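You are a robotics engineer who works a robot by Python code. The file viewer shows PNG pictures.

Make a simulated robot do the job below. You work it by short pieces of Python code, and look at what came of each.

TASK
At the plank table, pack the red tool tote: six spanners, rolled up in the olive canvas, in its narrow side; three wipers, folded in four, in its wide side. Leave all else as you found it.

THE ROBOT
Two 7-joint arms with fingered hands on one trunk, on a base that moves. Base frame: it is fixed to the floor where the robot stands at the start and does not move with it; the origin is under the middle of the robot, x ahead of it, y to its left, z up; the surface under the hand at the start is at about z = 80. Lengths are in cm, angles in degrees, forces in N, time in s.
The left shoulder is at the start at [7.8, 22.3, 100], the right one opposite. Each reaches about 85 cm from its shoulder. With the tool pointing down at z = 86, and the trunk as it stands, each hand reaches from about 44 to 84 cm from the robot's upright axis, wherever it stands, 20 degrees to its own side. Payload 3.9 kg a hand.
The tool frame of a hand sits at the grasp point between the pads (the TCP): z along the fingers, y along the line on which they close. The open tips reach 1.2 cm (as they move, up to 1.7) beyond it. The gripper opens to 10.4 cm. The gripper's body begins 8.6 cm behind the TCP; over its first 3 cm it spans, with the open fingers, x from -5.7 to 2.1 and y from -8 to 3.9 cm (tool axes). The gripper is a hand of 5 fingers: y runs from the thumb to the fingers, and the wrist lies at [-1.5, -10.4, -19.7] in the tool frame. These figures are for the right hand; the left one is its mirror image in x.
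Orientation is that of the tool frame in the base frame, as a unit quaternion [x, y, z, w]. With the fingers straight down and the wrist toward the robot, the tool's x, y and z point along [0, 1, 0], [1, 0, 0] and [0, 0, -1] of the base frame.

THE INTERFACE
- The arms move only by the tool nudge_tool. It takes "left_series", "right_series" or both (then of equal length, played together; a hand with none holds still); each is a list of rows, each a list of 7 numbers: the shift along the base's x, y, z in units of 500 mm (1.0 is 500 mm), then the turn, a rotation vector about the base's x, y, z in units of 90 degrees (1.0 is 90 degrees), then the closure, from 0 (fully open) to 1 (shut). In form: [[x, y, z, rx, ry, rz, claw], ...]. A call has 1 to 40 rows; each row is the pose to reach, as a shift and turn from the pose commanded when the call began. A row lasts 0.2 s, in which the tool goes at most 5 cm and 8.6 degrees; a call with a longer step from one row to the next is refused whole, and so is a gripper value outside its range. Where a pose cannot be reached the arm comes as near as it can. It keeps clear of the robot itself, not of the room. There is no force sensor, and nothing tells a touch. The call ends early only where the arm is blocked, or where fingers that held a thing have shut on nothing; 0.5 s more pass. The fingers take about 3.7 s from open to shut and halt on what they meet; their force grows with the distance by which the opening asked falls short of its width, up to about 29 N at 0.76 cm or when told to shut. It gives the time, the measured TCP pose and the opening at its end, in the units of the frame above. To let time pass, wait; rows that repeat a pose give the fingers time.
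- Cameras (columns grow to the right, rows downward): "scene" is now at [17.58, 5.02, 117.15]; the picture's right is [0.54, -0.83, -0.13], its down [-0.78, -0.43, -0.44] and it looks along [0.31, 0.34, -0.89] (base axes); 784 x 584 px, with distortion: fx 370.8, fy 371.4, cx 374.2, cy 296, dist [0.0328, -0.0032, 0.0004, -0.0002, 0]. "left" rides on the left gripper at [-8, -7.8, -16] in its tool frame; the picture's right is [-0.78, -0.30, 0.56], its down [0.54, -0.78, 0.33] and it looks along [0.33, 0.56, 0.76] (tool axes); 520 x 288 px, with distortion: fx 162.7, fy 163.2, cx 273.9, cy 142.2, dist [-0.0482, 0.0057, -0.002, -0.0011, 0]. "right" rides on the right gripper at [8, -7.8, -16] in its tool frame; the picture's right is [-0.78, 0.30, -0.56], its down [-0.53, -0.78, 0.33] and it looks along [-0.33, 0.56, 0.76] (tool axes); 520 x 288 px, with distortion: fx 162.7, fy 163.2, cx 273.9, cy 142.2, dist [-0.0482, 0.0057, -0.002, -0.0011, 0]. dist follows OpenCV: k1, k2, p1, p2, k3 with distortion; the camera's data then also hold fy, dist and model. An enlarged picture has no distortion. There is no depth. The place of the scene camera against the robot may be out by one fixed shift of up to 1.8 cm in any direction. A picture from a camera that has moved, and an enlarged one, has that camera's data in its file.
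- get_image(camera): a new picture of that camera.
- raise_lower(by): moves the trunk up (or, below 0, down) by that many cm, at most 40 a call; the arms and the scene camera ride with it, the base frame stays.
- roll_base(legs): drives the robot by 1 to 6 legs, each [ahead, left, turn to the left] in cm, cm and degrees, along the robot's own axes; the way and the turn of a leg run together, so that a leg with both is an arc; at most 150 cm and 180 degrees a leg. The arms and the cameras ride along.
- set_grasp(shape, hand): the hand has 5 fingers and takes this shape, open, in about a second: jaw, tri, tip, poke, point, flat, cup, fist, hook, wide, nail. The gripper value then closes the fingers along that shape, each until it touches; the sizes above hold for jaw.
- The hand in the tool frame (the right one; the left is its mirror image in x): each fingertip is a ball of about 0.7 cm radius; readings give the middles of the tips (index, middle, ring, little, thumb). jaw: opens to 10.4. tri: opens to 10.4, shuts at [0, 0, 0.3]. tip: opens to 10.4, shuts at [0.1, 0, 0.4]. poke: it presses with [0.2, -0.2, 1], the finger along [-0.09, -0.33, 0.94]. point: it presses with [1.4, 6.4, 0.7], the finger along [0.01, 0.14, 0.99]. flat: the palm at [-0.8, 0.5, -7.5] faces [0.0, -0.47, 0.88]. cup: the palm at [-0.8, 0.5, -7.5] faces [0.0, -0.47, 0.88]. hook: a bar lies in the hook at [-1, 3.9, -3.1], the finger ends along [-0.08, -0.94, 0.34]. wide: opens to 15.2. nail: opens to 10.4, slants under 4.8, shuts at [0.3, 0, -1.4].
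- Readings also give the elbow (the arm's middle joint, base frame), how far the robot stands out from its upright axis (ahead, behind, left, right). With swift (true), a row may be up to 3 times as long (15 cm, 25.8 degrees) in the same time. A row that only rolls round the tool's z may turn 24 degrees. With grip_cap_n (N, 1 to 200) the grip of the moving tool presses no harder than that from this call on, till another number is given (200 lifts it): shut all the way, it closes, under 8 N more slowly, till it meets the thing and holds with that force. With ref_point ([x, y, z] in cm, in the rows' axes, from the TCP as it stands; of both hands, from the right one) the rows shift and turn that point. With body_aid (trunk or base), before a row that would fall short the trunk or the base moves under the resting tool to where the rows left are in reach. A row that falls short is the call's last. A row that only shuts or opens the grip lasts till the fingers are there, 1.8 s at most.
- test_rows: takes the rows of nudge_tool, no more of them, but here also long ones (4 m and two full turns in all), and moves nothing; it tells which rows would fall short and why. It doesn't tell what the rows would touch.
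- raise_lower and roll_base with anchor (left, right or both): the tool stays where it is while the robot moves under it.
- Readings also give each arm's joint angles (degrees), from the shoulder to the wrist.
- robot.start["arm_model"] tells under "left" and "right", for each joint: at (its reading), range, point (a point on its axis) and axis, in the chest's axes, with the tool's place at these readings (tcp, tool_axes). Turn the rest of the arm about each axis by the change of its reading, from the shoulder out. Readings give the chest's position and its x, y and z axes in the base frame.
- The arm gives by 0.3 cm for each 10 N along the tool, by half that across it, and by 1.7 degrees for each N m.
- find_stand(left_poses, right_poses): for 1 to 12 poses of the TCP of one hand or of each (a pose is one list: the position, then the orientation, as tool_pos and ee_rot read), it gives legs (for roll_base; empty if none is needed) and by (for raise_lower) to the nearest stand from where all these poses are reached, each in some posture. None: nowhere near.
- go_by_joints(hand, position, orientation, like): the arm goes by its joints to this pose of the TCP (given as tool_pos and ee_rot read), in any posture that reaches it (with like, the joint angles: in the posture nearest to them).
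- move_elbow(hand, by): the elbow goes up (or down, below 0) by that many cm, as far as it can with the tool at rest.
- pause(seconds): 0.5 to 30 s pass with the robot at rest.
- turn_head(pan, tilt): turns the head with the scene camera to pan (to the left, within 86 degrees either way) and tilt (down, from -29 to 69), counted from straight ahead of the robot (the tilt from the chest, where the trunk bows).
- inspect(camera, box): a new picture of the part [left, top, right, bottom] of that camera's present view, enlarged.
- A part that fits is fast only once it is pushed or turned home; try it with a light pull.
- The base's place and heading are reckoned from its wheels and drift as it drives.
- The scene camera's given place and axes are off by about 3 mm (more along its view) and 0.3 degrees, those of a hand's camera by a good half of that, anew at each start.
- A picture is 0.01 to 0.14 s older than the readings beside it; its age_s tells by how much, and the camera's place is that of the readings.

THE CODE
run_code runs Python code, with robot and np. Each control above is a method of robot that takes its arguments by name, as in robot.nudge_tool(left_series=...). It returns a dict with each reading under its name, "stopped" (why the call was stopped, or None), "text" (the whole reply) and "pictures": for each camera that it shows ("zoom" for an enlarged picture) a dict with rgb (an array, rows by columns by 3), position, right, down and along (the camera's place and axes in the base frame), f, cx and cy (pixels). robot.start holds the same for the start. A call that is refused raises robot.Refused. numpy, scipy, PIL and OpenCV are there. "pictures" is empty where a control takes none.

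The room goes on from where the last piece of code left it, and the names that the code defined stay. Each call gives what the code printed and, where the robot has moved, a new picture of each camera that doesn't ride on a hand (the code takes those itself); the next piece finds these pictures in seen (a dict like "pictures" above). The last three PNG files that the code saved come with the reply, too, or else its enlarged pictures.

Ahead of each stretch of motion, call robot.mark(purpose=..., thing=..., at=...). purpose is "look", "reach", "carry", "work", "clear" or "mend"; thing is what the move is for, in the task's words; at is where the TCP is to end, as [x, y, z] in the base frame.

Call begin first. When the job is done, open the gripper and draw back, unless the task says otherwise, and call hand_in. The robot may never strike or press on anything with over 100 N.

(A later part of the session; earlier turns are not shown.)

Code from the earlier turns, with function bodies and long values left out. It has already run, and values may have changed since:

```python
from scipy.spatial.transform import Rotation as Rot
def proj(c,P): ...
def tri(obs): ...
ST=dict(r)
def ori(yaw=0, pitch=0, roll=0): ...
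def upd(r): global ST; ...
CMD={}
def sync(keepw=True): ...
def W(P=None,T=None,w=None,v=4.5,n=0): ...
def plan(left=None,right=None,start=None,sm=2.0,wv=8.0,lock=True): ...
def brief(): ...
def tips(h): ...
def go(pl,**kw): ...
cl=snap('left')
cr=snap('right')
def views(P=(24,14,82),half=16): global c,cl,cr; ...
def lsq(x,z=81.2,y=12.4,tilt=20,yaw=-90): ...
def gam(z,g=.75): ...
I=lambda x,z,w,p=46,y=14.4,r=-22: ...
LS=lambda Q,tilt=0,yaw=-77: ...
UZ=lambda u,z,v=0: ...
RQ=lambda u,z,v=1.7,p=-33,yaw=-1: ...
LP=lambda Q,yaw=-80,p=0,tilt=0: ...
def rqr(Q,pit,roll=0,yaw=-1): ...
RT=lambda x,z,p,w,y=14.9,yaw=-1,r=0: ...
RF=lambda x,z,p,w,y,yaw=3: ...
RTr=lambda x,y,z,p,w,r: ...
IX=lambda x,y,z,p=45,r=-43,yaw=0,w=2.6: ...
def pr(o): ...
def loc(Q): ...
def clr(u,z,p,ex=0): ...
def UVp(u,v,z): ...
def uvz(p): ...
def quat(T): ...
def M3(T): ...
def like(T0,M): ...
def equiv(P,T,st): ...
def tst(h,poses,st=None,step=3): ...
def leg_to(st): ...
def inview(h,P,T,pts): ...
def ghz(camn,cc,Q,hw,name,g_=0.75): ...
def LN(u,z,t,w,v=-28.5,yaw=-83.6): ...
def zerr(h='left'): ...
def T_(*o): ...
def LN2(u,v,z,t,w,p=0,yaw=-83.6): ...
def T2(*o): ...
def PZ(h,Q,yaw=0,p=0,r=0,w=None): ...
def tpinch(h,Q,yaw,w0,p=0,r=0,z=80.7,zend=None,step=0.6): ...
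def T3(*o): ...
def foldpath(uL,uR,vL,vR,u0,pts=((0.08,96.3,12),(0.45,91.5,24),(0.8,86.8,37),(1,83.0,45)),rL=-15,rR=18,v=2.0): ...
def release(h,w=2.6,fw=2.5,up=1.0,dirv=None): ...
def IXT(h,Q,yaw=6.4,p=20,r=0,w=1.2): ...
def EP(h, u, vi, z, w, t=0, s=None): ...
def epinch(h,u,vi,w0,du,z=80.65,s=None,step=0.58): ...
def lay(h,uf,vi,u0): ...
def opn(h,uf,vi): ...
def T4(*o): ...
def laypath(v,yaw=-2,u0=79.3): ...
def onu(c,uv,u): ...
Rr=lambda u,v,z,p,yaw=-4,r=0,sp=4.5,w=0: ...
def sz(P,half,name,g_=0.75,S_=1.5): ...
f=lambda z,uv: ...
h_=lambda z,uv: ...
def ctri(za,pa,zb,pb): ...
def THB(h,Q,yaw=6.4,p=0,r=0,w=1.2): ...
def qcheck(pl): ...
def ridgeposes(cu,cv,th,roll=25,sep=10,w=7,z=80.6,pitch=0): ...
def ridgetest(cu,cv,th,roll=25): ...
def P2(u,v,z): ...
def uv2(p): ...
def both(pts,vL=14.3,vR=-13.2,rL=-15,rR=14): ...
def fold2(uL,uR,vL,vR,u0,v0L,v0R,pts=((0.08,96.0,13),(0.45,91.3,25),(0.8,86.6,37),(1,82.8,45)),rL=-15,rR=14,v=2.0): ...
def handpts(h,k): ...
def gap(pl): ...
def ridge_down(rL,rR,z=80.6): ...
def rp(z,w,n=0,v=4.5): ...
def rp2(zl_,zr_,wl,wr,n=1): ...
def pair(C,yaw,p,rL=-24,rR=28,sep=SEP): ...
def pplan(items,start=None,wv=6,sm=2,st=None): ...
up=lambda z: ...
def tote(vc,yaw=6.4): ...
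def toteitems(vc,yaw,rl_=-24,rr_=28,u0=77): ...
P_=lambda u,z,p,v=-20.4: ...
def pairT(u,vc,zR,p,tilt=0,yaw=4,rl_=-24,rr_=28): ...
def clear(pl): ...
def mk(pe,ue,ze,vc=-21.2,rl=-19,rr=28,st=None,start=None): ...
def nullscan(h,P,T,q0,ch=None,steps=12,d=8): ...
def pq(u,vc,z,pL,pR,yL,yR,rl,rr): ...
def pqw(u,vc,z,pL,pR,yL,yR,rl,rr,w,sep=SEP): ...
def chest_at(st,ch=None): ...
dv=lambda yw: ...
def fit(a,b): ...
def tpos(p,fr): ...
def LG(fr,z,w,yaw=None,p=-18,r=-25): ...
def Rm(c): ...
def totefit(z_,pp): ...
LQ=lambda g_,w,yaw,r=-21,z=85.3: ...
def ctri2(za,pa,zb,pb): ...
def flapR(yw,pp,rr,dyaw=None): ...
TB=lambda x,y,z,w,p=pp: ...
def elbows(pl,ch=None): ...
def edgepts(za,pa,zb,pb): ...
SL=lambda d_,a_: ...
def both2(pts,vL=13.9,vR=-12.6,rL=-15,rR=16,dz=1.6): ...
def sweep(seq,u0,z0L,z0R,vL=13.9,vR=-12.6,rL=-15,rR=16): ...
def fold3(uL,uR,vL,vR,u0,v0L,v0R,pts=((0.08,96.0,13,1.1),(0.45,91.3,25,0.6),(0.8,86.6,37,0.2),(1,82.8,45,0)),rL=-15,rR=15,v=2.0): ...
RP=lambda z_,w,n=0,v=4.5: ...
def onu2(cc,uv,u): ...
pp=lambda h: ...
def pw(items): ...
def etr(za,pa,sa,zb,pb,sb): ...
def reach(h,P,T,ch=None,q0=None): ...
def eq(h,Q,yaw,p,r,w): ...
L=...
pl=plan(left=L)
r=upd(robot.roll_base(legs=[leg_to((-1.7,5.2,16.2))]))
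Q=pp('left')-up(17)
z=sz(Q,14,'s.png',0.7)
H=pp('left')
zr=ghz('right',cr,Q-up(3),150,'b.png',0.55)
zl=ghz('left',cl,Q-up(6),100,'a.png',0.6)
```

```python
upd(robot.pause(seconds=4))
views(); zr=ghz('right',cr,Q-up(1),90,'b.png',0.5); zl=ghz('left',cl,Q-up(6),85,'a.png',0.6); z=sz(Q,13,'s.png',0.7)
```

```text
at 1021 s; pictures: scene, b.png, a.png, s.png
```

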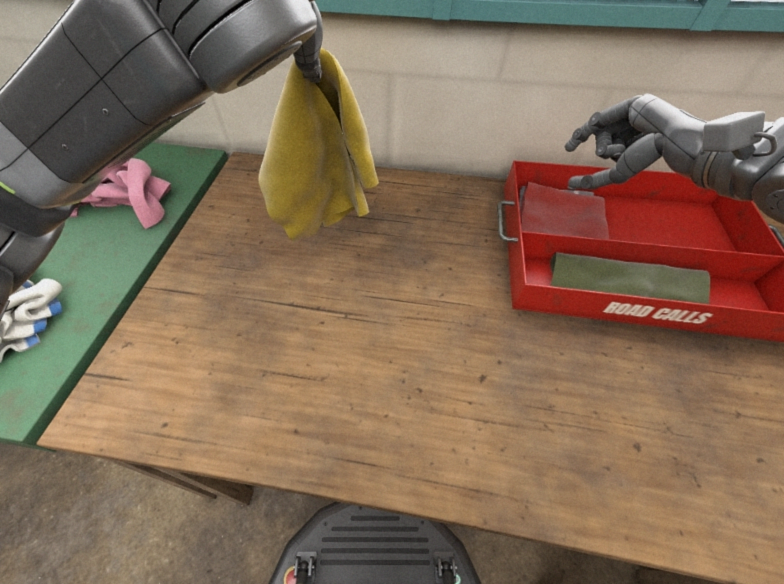

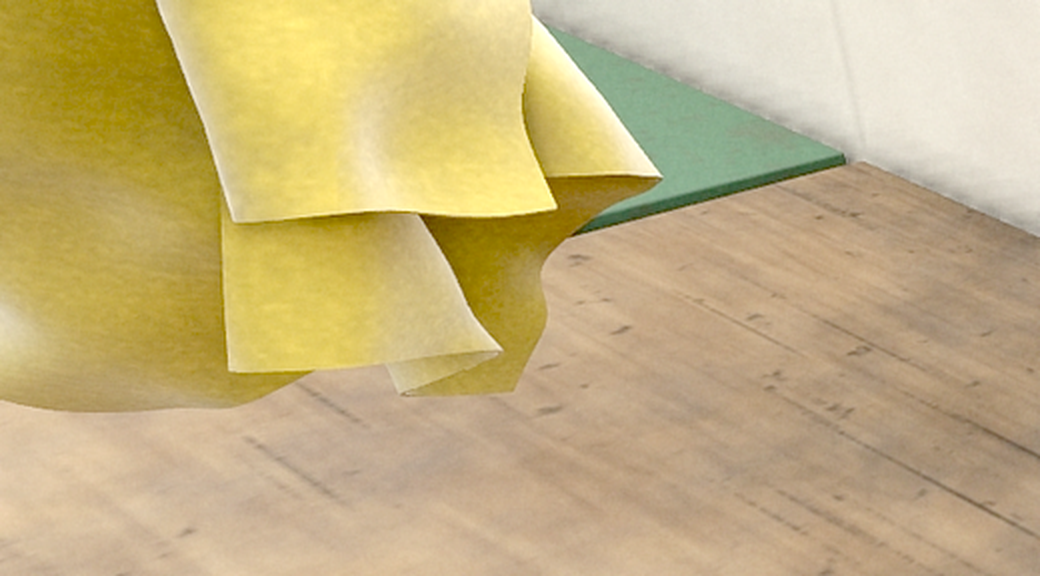

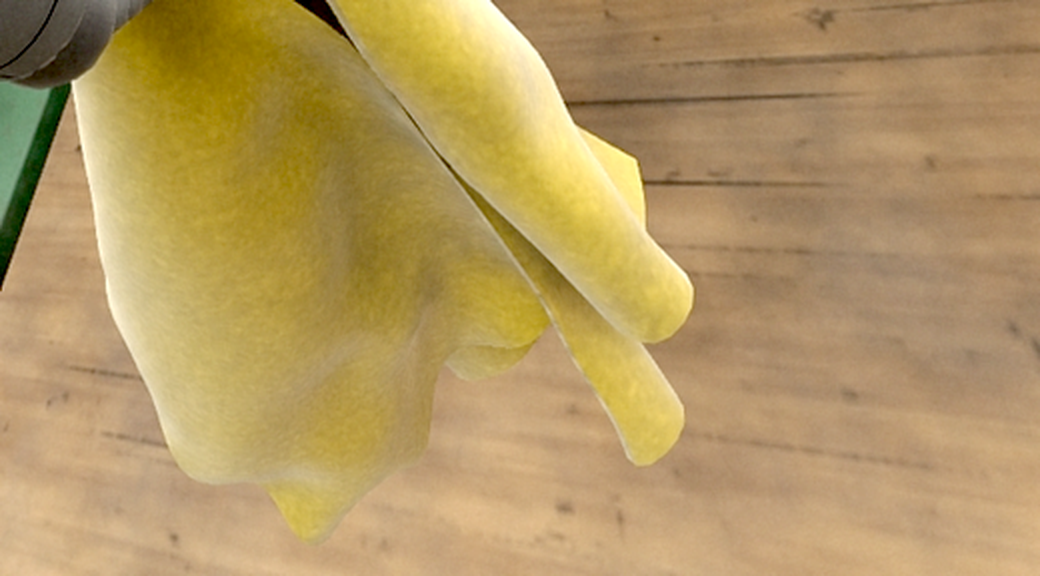

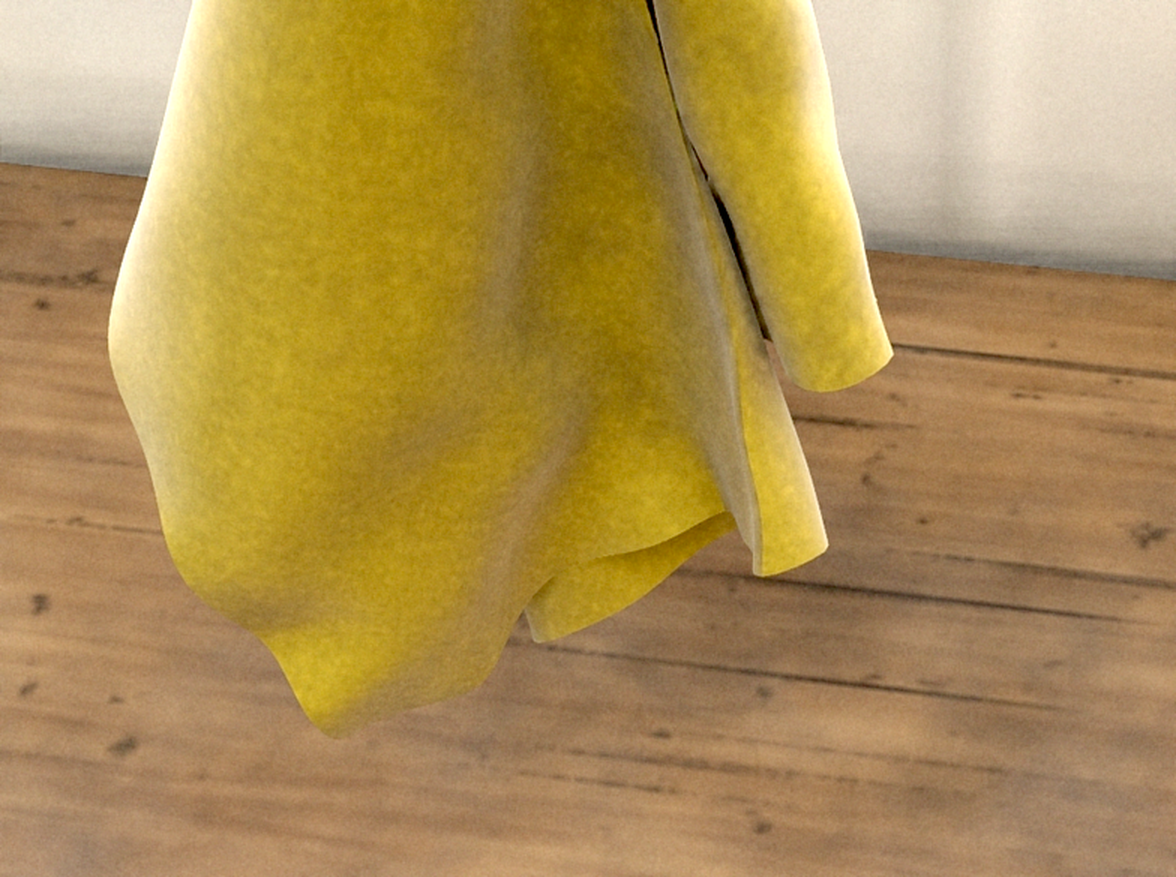

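```python
H=pp('left')
for nm,o in dict(lobe2near=[h_(zr,(229,372)),f(z,(760,575)),h_(zl,(640,466))],lobe2far=[h_(zr,(502,351)),f(z,(828,548))],frontleft=[h_(zl,(315,542)),f(z,(330,738))],fl2=[h_(zl,(428,450)),f(z,(480,688))],back=[h_(zr,(405,396)),f(z,(537,642)),h_(zl,(468,380))],back2=[h_(zr,(515,392)),f(z,(537,642)),h_(zl,(468,380))],l3=[h_(zl,(190,478)),f(z,(190,590))],l4=[h_(zl,(108,290)),f(z,(110,350))]).items():
    P,e=tri(o); print(nm,uv2(P),np.round(e,2),'dist',round(np.linalg.norm(P-H),1))
for yw in (-25,0,20,40):
    for rl in (50,70,90):
        P,T,w=PZ('right',P2(0,0,97),yw,0,rl,3.5)
        pl=plan(right=[W(P,T,w)]); print(yw,rl,elbows(pl),clear(pl))
```

```text
lobe2near [  0.6   -1.22 100.01] [0.04 0.12 0.14] dist 17.4
lobe2far [ 4.07 -2.32 98.23] [0.48 0.48] dist 18.6
frontleft [ 0.5   8.62 95.31] [0.08 0.08] dist 22.2
fl2 [ 2.99  5.5  94.27] [0.13 0.13] dist 22.1
back [ 4.82  4.22 94.07] [0.11 0.28 0.33] dist 22.0
back2 [ 6.42  4.55 92.35] [0.85 0.3  0.9 ] dist 23.7
l3 [ 0.84 10.77 99.29] [0. 0.] dist 19.2
l4 [  4.58  12.34 102.42] [0. 0.] dist 16.6
-25 50 {'right': ([31.0, -37.0, 109.0], [93, 18, -106, 122, -156, 93, -9], np.float64(0.5))} {}
-25 70 {'right': ([14.0, -13.0, 85.0], [-6, -21, -11, 121, -162, 38, -138], np.float64(6.2))} {}
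-25 90 {'right': ([13.0, -18.0, 84.0], [-11, -21, -16, 115, -162, 16, -131], np.float64(2.3))} {}
0 50 {'right': ([36.0, -24.0, 103.0], [63, 32, -74, 123, -161, 69, -57], np.float64(0.0))} {}
0 70 {'right': ([14.0, -14.0, 85.0], [7, -11, -14, 122, -162, 60, -127], np.float64(0.0))} {}
0 90 {'right': ([14.0, -20.0, 85.0], [9, 13, -29, 115, -162, 24, -92], np.float64(0.0))} {}
20 50 {'right': ([36.0, -27.0, 106.0], [68, 39, -76, 115, -138, 44, -81], np.float64(0.0))} {}
20 70 {'right': ([33.0, -29.0, 101.0], [54, 42, -69, 112, -143, 22, -76], np.float64(0.0))} {}
20 90 {'right': ([29.0, -29.0, 96.0], [41, 38, -63, 105, -140, 1, -80], np.float64(0.0))} {}
40 50 {'right': ([37.0, -27.0, 110.0], [77, 39, -84, 102, -93, 31, -129], np.float64(0.0))} {}
40 70 {'right': ([35.0, -28.0, 103.0], [62, 39, -73, 96, -61, 26, -158], np.float64(0.0))} {}
40 90 {'right': ([29.0, -24.0, 94.0], [39, 29, -47, 88, -54, 38, -170], np.float64(0.0))} {}
at 1021 s; pictures: none, as the robot has not moved
```

```python
P,T,w=PZ('right',P2(-1,-9,92),25,-10,62,3.5)
camp=P+M3(T)@np.array([8,-7.8,-16]); print(uv2(camp), uv2(P+M3(T)@np.array([-1.5,-10.4,-19.7])))
pl=plan(right=[W(*PZ('right',P2(1,-18,100),20,-18,45,3.5),v=3.5),W(P,T,w,v=2.5)])
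print(qcheck(pl),elbows(pl),clear(pl))
robot.mark(purpose='mend',thing='yellow wiper',at=list(map(float,P)))
go(pl); brief()
views(); zr=ghz('right',cr,Q-up(1),110,'b.png',0.5)
```

```text
[ -9.53 -21.09 105.16] [ -9.76 -28.94  98.16]
OK {'right': ([31.0, -36.0, 106.0], [59, 56, -83, 110, -132, 2, -98], np.float64(0.0))} {}
t 1023.4 rows 11 wall 8
left [46.99, 26.35, 116.34] ypr [ 29.24 -29.85  -9.94] w 0.84 q [81.9, 22.2, -56.2, 117.2, 21.1, -107.0, 72.4] elb [20.2, 46.3, 112.2] err [-0.04  0.12  0.01]
right [43.92, 12.73, 92.15] ypr [ 25.09 -10.26  61.74] w 3.52 q [58.6, 56.4, -82.8, 110.4, -130.1, 2.3, -100.9] elb [30.4, -36.0, 106.0] err [-0.09  0.08 -0.01]
at 1023 s; pictures: scene, h.png, b.png
```

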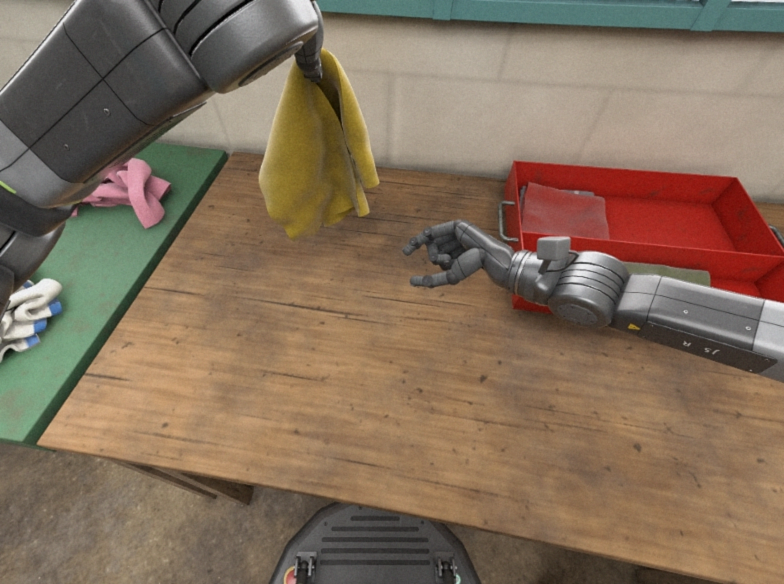

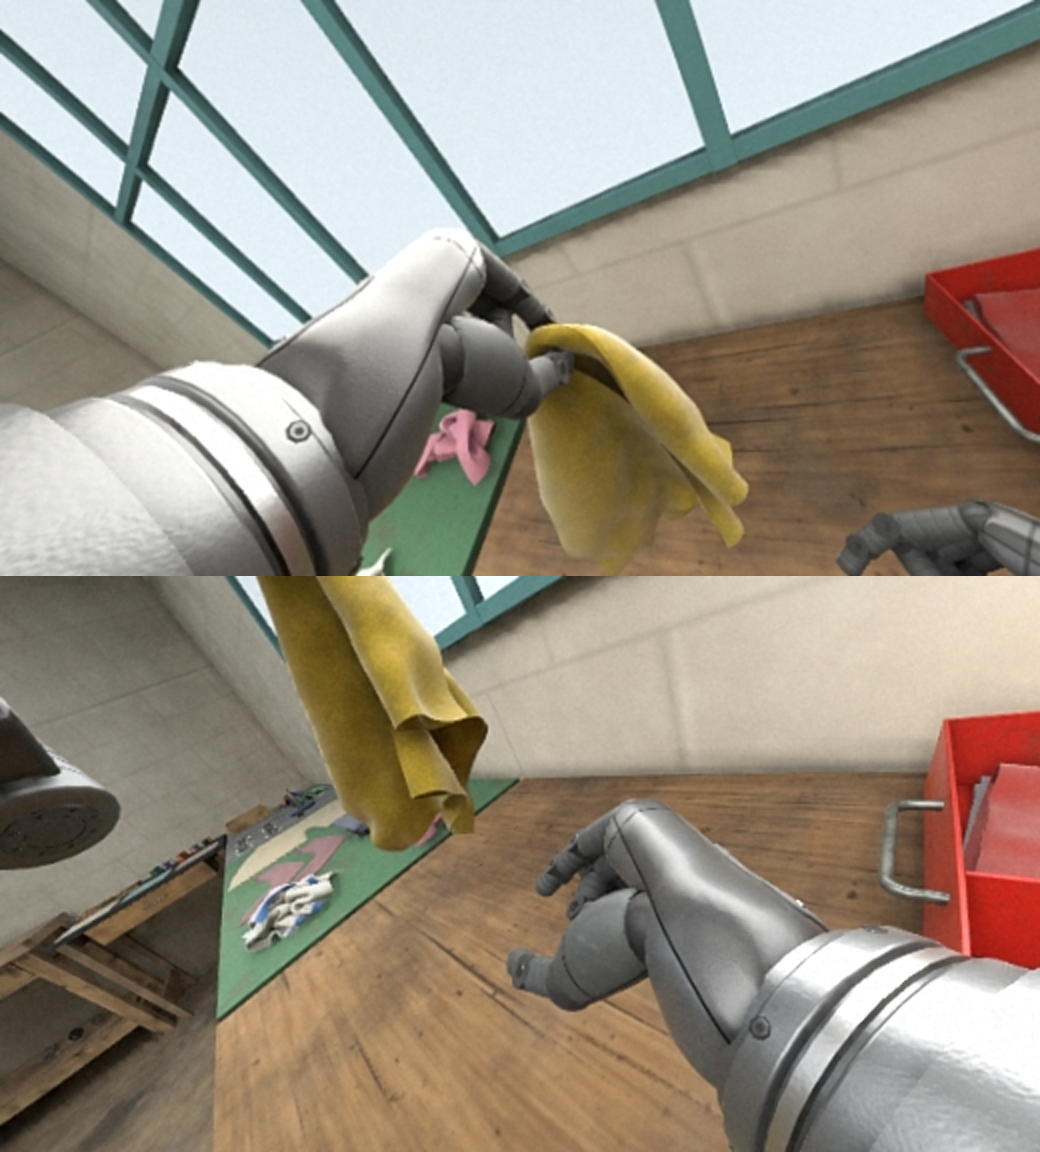

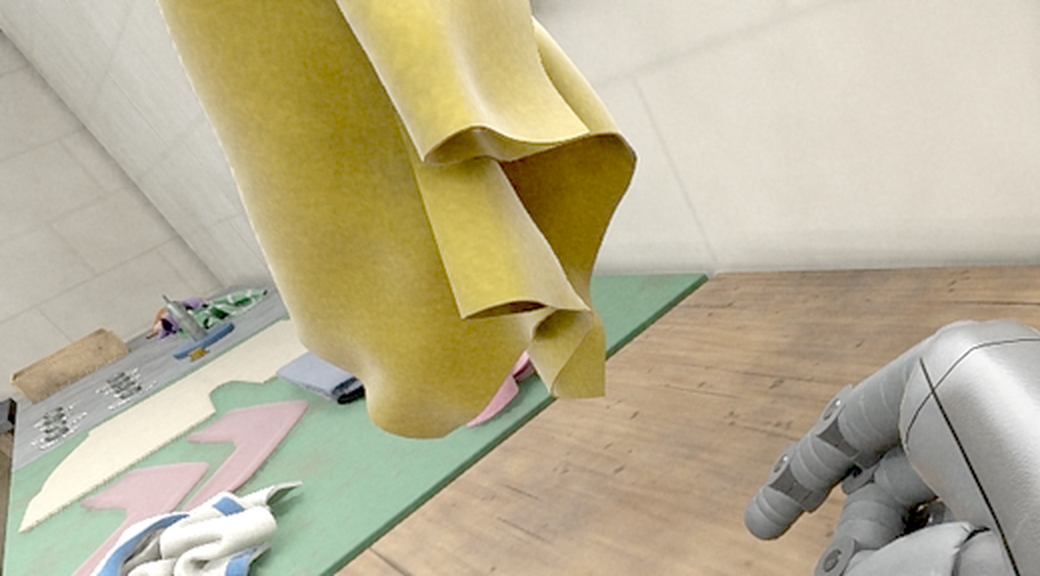

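```python
zr_old=None
zr2=ghz('right',cr,P2(5,3,95.5),44,'b.png',0.5); z=sz(P2(4,4,95),7,'s.png',0.6); zl=ghz('left',cl,P2(4,4,95),44,'a.png',0.6)
```

```text
at 1023 s; pictures: b.png, s.png, a.png
```

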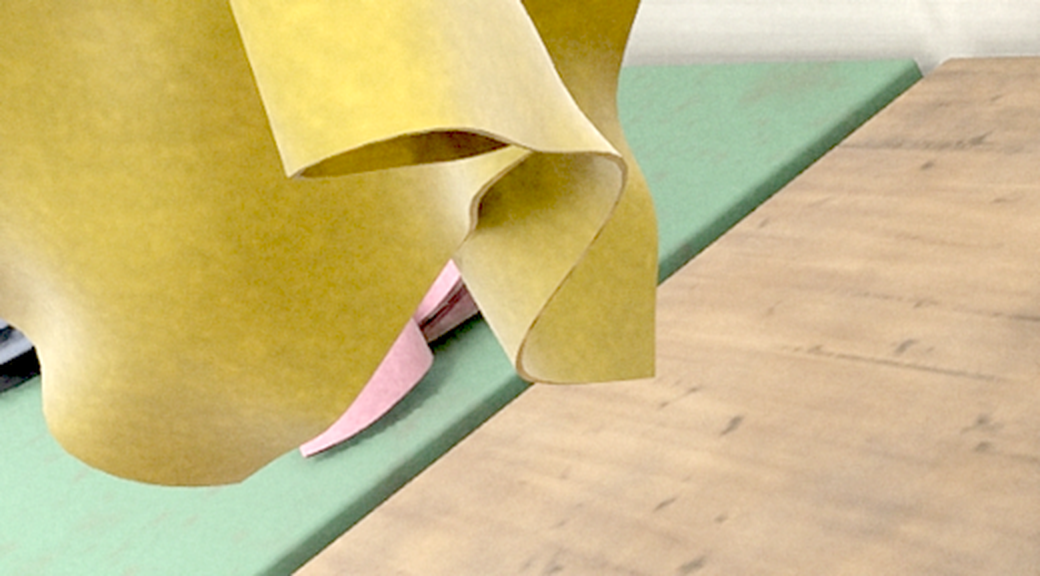

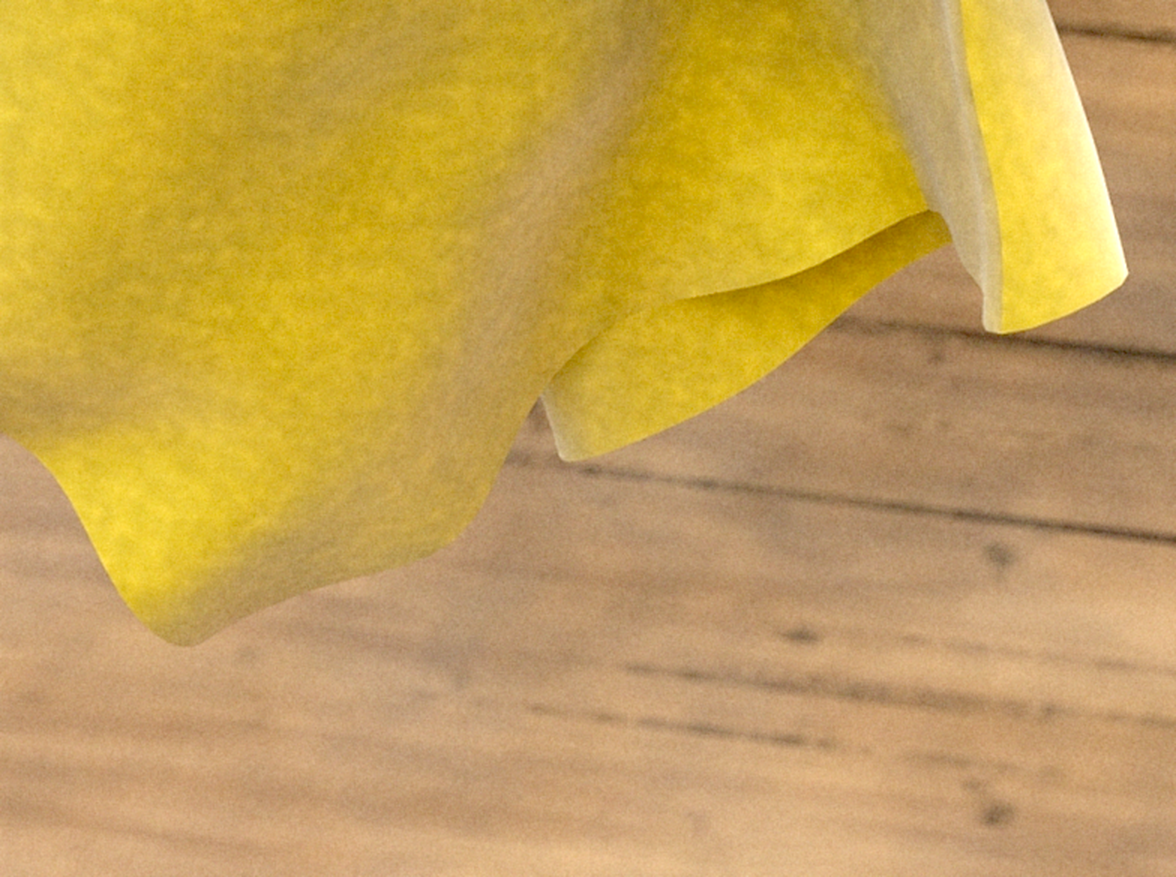

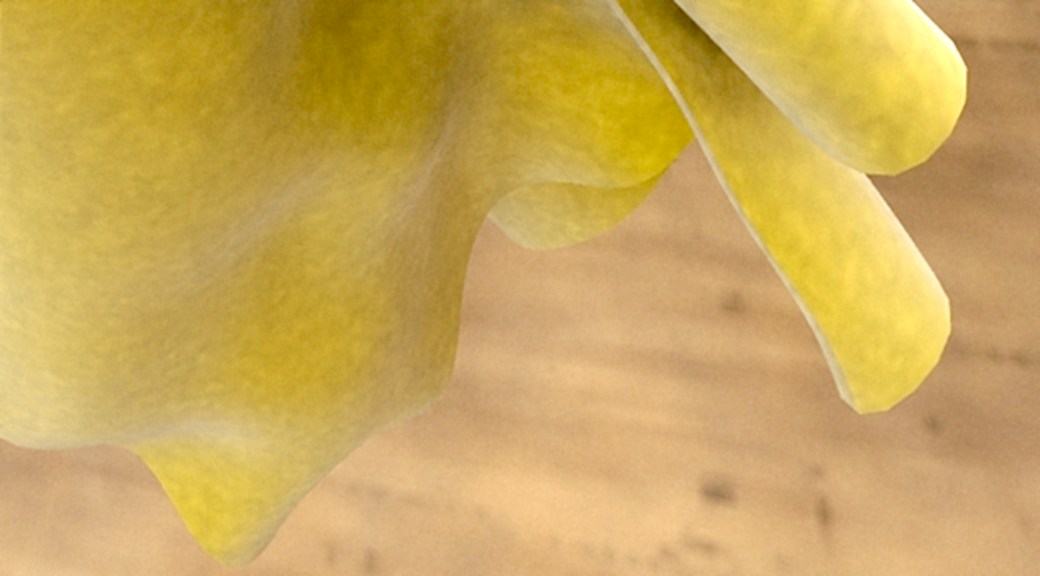

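```python
import copy
def fakecam(cc,h,Pold,Told):
    Pn=np.array(ST[h+'_tool_pos']);Tn=Rot.from_quat(ST[h+'_ee_rot']).as_matrix(); Rr=Told@Tn.T
    o=dict(cc); o['position']=Pold+Rr@(np.array(cc['position'])-Pn)
    for k in('right','down','along'): o[k]=Rr@np.array(cc[k])
    return o
old=fakecam(cr,'right',np.array([56.72,-5.06,104.21]),M3(ori(15.15,-25.11,30.14)))
for nm,o in dict(corner=[(old,(88,156)),h_(zr2,(655,377))],bend=[(old,(68,157)),h_(zr2,(522,378)),f(z,(566,460))],bend2=[h_(zr2,(522,378)),f(z,(566,460))],top=[(old,(109.5,116.5)),h_(zr,(637,160))],mid=[(old,(92.5,145)),h_(zr2,(657,220))],mid2=[(old,(91,134)),h_(zr2,(618,95))]).items():
    P,e=tri(o); print(nm,uv2(P),np.round(e,2),'dist',round(np.linalg.norm(P-H),1))
for yw,p,rl in ((-30,-30,-10),(-45,-30,-10),(-60,-30,-10),(-60,-20,-10),(-45,-30,-25)):
    for pos in ((8,6,118),(10,8,118)):
        pl=plan(left=[W(*PZ('left',P2(*pos),yw,p,rl,0))]); print(yw,p,rl,pos,elbows(pl))
```

```text
corner [ 8.71  6.71 91.22] [0.07 0.07] dist 25.3
bend [ 5.09  4.58 93.98] [0.21 0.03 0.18] dist 22.1
bend2 [ 4.97  4.52 93.94] [0.07 0.07] dist 22.2
top [ 11.22   0.56 100.64] [0.15 0.15] dist 16.4
mid [ 9.24  4.92 94.23] [0.08 0.08] dist 22.1
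mid2 [ 9.8   4.97 96.37] [0.02 0.02] dist 20.1
-30 -30 -10 (8, 6, 118) {'left': ([13.0, 53.0, 110.0], [75, 39, -39, 95, 88, -63, 0], np.float64(0.0))}
-30 -30 -10 (10, 8, 118) {'left': ([14.0, 52.0, 111.0], [76, 39, -39, 89, 91, -64, -6], np.float64(0.0))}
-45 -30 -10 (8, 6, 118) {'left': ([13.0, 53.0, 110.0], [77, 34, -37, 82, 103, -71, -21], np.float64(0.0))}
-45 -30 -10 (10, 8, 118) {'left': ([13.0, 53.0, 110.0], [79, 33, -37, 74, 104, -74, -26], np.float64(0.0))}
-60 -30 -10 (8, 6, 118) {'left': ([13.0, 53.0, 110.0], [81, 28, -37, 65, 112, -84, -38], np.float64(0.0))}
-60 -30 -10 (10, 8, 118) {'left': ([13.0, 53.0, 110.0], [84, 26, -37, 56, 112, -88, -43], np.float64(0.0))}
-60 -20 -10 (8, 6, 118) {'left': ([15.0, 51.0, 111.0], [87, 24, -39, 61, 106, -92, -35], np.float64(0.0))}
-60 -20 -10 (10, 8, 118) {'left': ([15.0, 52.0, 111.0], [89, 23, -39, 51, 105, -94, -41], np.float64(0.0))}
-45 -30 -25 (8, 6, 118) {'left': ([13.0, 52.0, 109.0], [78, 28, -33, 67, 110, -82, -24], np.float64(0.0))}
-45 -30 -25 (10, 8, 118) {'left': ([13.0, 53.0, 110.0], [80, 27, -33, 58, 111, -85, -29], np.float64(0.0))}
at 1023 s; pictures: none, as the robot has not moved
```

```python
L=[W(*PZ('left',P2(4,2,122),-61,-30,-10,0))]
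R=[W(*PZ('right',P2(4,-11,96.5),22,-8,72,3.5))]
pl=plan(left=L,right=R,wv=5,sm=5)
print(len(pl['left']),min(gap(pl)),qcheck(pl),elbows(pl),clear(pl))
go(pl); upd(robot.pause(seconds=2)); brief()
Q=P2(7,-1,99)
views(); zr=ghz('right',cr,Q,60,'b.png',0.5); z=sz(Q,10,'s.png',0.6); print(proj(cl,Q))
```

```text
24 21.2 OK {'left': ([14.0, 52.0, 111.0], [82, 25, -34, 75, 109, -84, -26], np.float64(0.0)), 'right': ([31.0, -36.0, 106.0], [79, 55, -104, 101, -127, -14, -85], np.float64(0.0))} {}
t 1028.6 rows 24 wall 17
left [45.54, 25.22, 122.31] ypr [-60.75 -29.9  -10.54] w 0.82 q [81.6, 24.4, -32.2, 75.1, 107.6, -84.6, -25.2] elb [19.1, 47.7, 112.8] err [-0.03  0.14  0.01]
right [49.28, 12.26, 96.62] ypr [22.2  -8.18 71.77] w 3.52 q [79.2, 54.8, -103.5, 101.2, -127.0, -13.8, -85.4] elb [33.3, -34.5, 111.8] err [-0.1   0.14  0.01]
[321.42 240.25]
at 1031 s; pictures: scene, h.png, b.png, s.png
```

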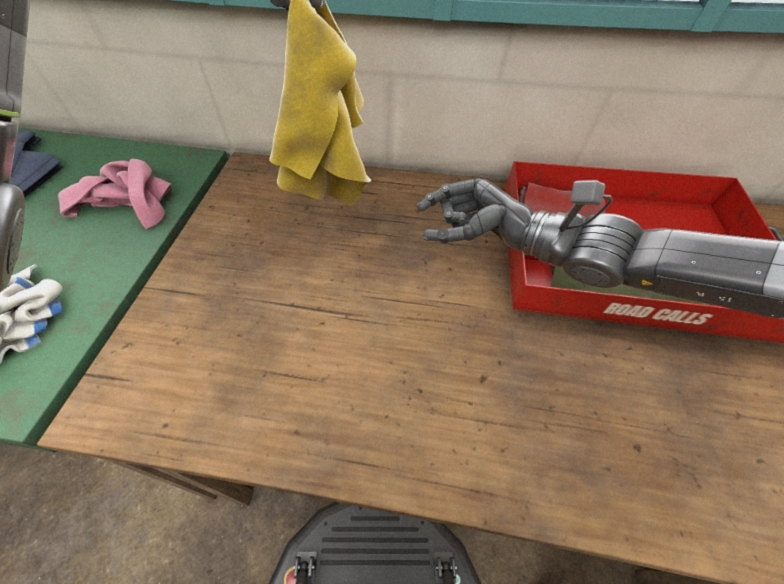

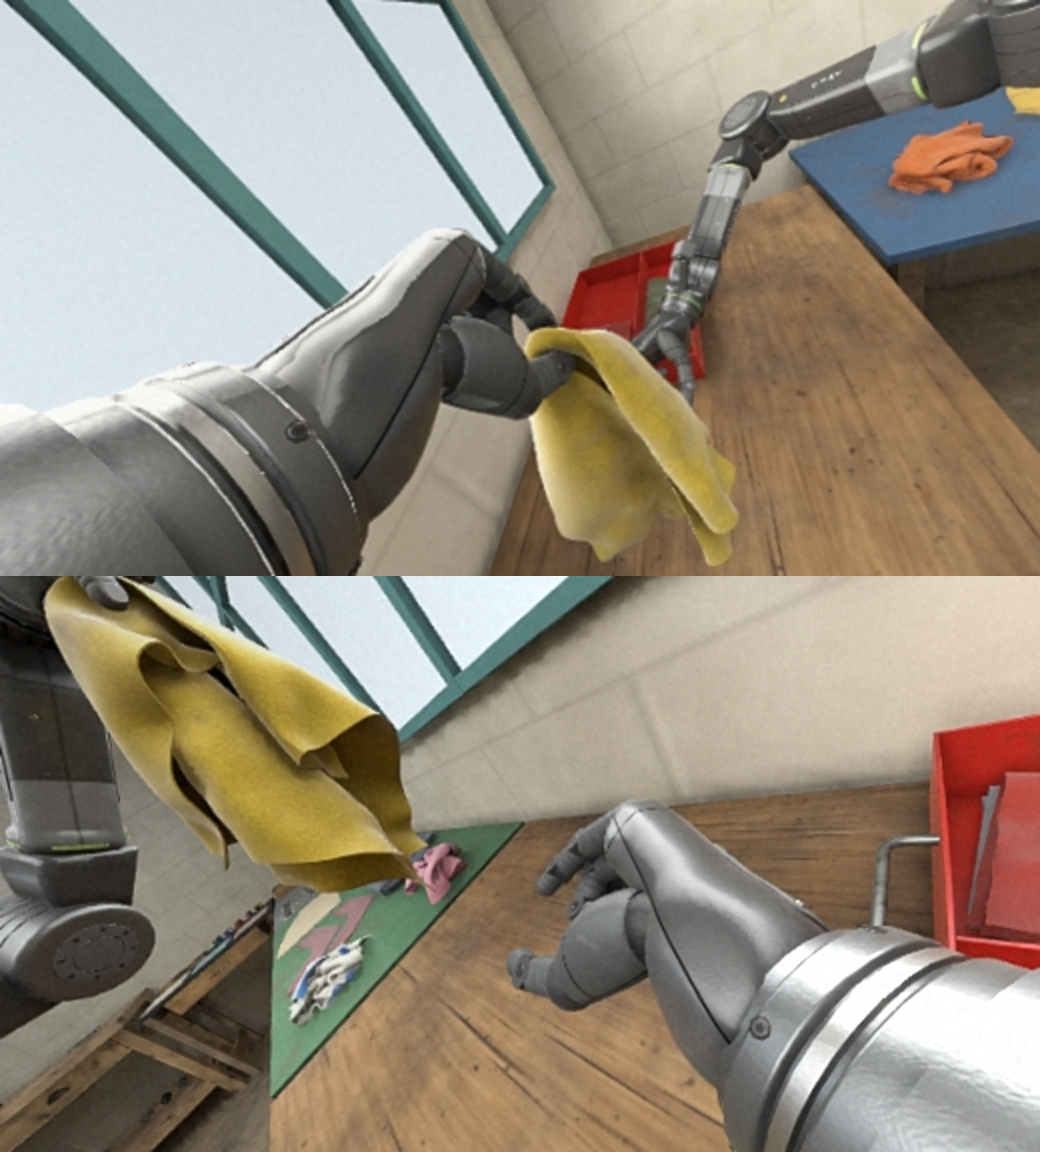

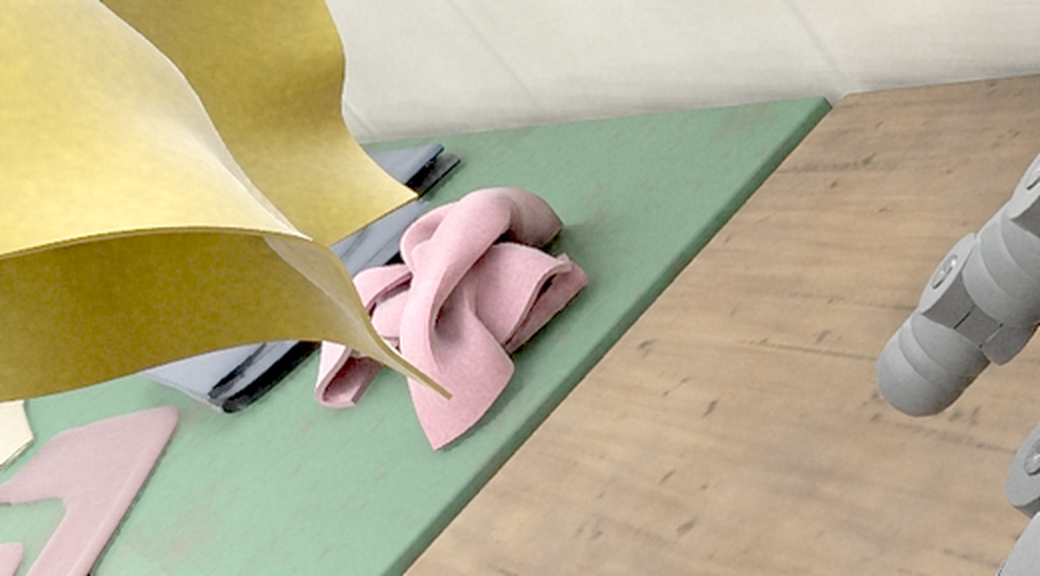

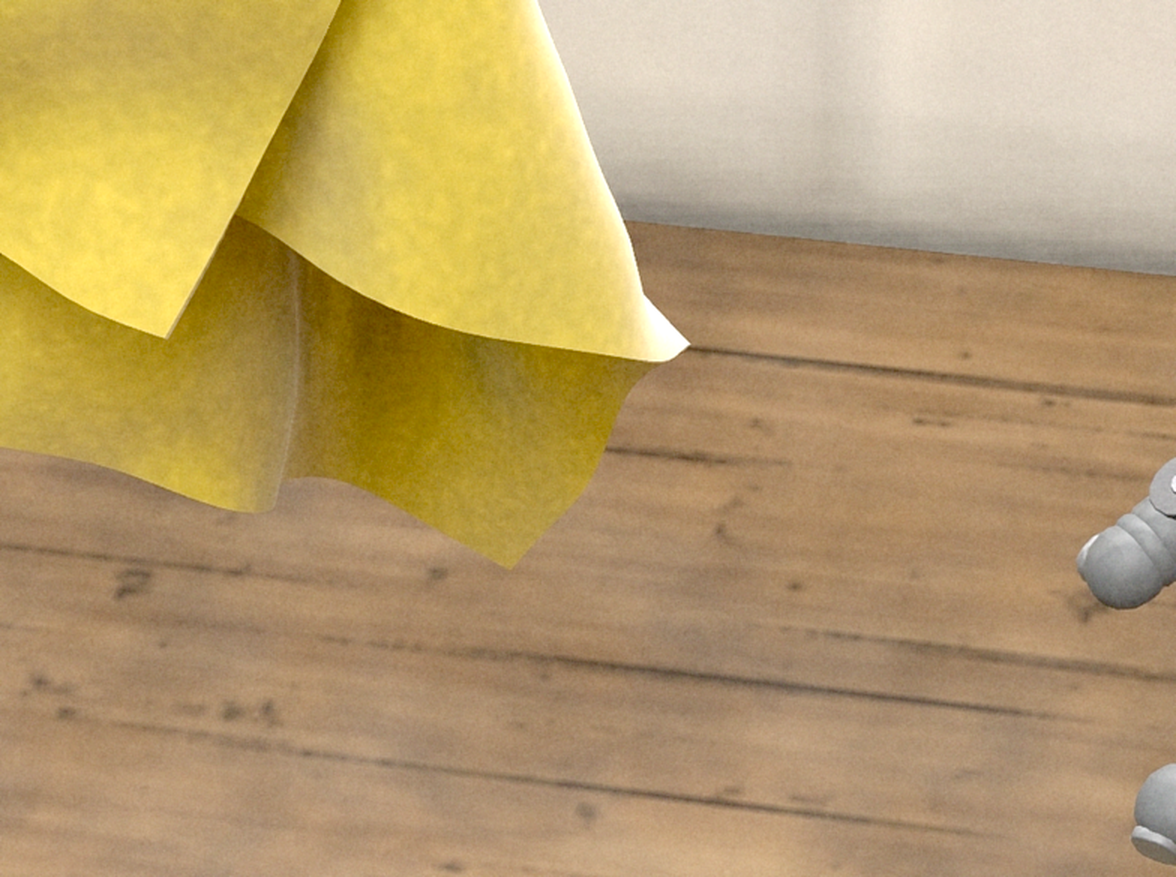

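```python
P,e=tri([f(z,(511,568)),h_(zr,(452,399))]); C1=P; print('corner',uv2(P),e)
def etr2(za,pa,sa,zb,pb,sb):
    pb=np.array(pb,float)/sb;tt_=np.linspace(0,len(pb)-1,300);B=np.c_[np.interp(tt_,range(len(pb)),pb[:,0]),np.interp(tt_,range(len(pb)),pb[:,1])]; out=[]
    for uv in pa:
        rs=[tri([(za,(uv[0]/sa,uv[1]/sa)),(zb,tuple(p))]) for p in B]; i=int(np.argmin([r[1][0] for r in rs])); out.append(rs[i][0]); print(uv,uv2(rs[i][0]),round(rs[i][1][0],2),np.round(B[i]*sb))
    return np.array(out)
print('side');Ea=etr2(z,[(550,525),(590,480),(607,445),(628,395),(660,362)],1.5,zr,[(452,397),(400,355),(372,325),(355,285),(335,255),(300,235),(220,227)],2)
print('bottom');Eb=etr2(z,[(470,545),(430,520),(350,485),(295,479)],1.5,zr,[(452,401),(400,372),(330,343),(250,345),(150,370),(0,402)],2)
# compare with the first estimate carried along with the left hand
print(uv2(pp('left')))
```

```text
corner [ 4.84  0.33 98.23] [0.07062013611654608, 0.07062013611655313]
side
(550, 525) [ 4.58 -0.39 99.27] 0.0 [425. 375.]
(590, 480) [  4.28  -1.1  100.45] 0.0 [388. 342.]
(607, 445) [  4.27  -1.39 101.15] 0.0 [367. 313.]
(628, 395) [  4.4   -1.75 102.03] 0.0 [346. 271.]
(660, 362) [  4.17  -2.27 102.83] 0.0 [315. 243.]
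bottom
(470, 545) [ 4.96  1.   98.52] 0.0 [429. 388.]
(430, 520) [ 4.99  1.64 99.03] 0.0 [397. 371.]
(350, 485) [  1.6    2.37 102.54] 0.0 [113. 378.]
(295, 479) [  2.65   3.38 101.79] 0.0 [170. 365.]
[  4.   2. 122.]
at 1031 s; pictures: none, as the robot has not moved
```

```python
QC=P2(4.5,0.7,100.5)
for yw,rl in ((18,88),(22,95),(25,100)):
    ws=[W(*PZ('right',P2(4.5,-4.5,99.3),yw,-12,rl,3.8),v=2.5),W(*PZ('right',P2(4.5,-1.5,100),yw,-12,rl,3.8),v=1.5)]
    pl=plan(right=ws+[W(*PZ('right',QC,yw,-12,rl,3.8),v=1.2)])
    print(yw,rl,qcheck(pl),elbows(pl),clear(pl))
```

```text
18 88 OK {'right': ([33.0, -27.0, 100.0], [53, 37, -71, 98, -107, -8, -115], np.float64(0.0))} {}
22 95 OK {'right': ([36.0, -26.0, 104.0], [65, 36, -90, 91, -116, -27, -94], np.float64(0.0))} {'rleft': 3.4, 'rnear': 3.4}
25 100 OK {'right': ([36.0, -24.0, 105.0], [68, 33, -96, 85, -120, -36, -84], np.float64(0.0))} {'rleft': 1.6, 'rnear': 1.6}
at 1031 s; pictures: scene
```

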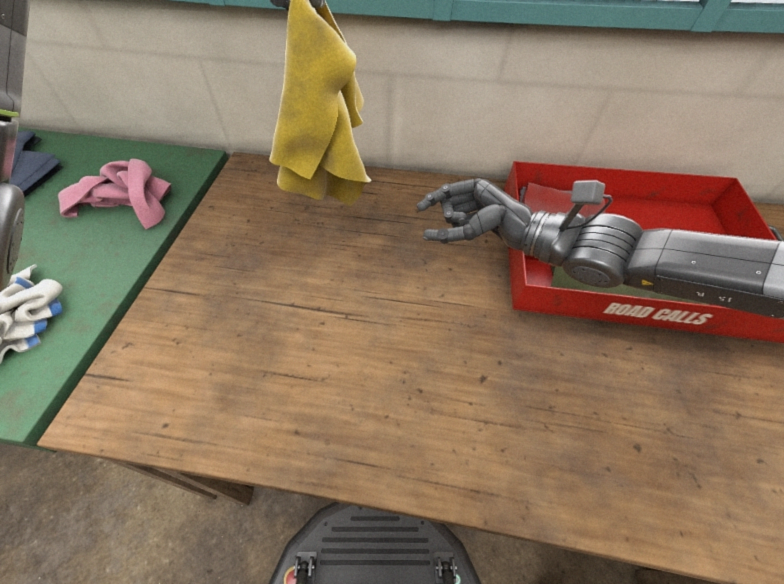

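```python
yw,rl=18,86
ws=[W(*PZ('right',P2(4.5,-4.5,99.3),yw,-12,rl,3.8),v=2.5),W(*PZ('right',P2(4.5,-1.8,100),yw,-12,rl,3.8),v=1.5)]
pl=plan(right=ws); print(qcheck(pl),elbows(pl),clear(pl))
robot.mark(purpose='mend',thing='yellow wiper',at=list(map(float,QC)))
go(pl); brief(); print([uv2(t) for t in tips('right')])
views(); zr=ghz('right',cr,QC,60,'b.png',0.5); z=sz(QC,8,'s.png',0.6)
```

```text
OK {'right': ([33.0, -29.0, 101.0], [55, 41, -74, 99, -111, -9, -110], np.float64(0.0))} {}
t 1032.8 rows 7 wall 8
left [45.52, 25.27, 122.31] ypr [-60.75 -29.9  -10.54] w 0.82 q [81.7, 24.4, -32.2, 75.0, 107.6, -84.6, -25.1] elb [19.1, 47.7, 112.8] err [-0.05  0.19  0.01]
right [47.22, 21.22, 100.06] ypr [ 18.06 -11.99  85.64] w 3.64 q [53.1, 40.8, -71.1, 99.8, -114.2, -7.2, -108.0] elb [32.4, -28.9, 100.8] err [-0.04  0.16  0.04]
[array([  7.14,  -1.47, 100.59]), array([ 4.39, -6.73, 99.42]), array([ 4.44, -7.69, 97.88]), array([ 4.63, -8.38, 96.77]), array([ 1.97, -1.79, 99.49])]
at 1033 s; pictures: scene, h.png, b.png, s.png
```

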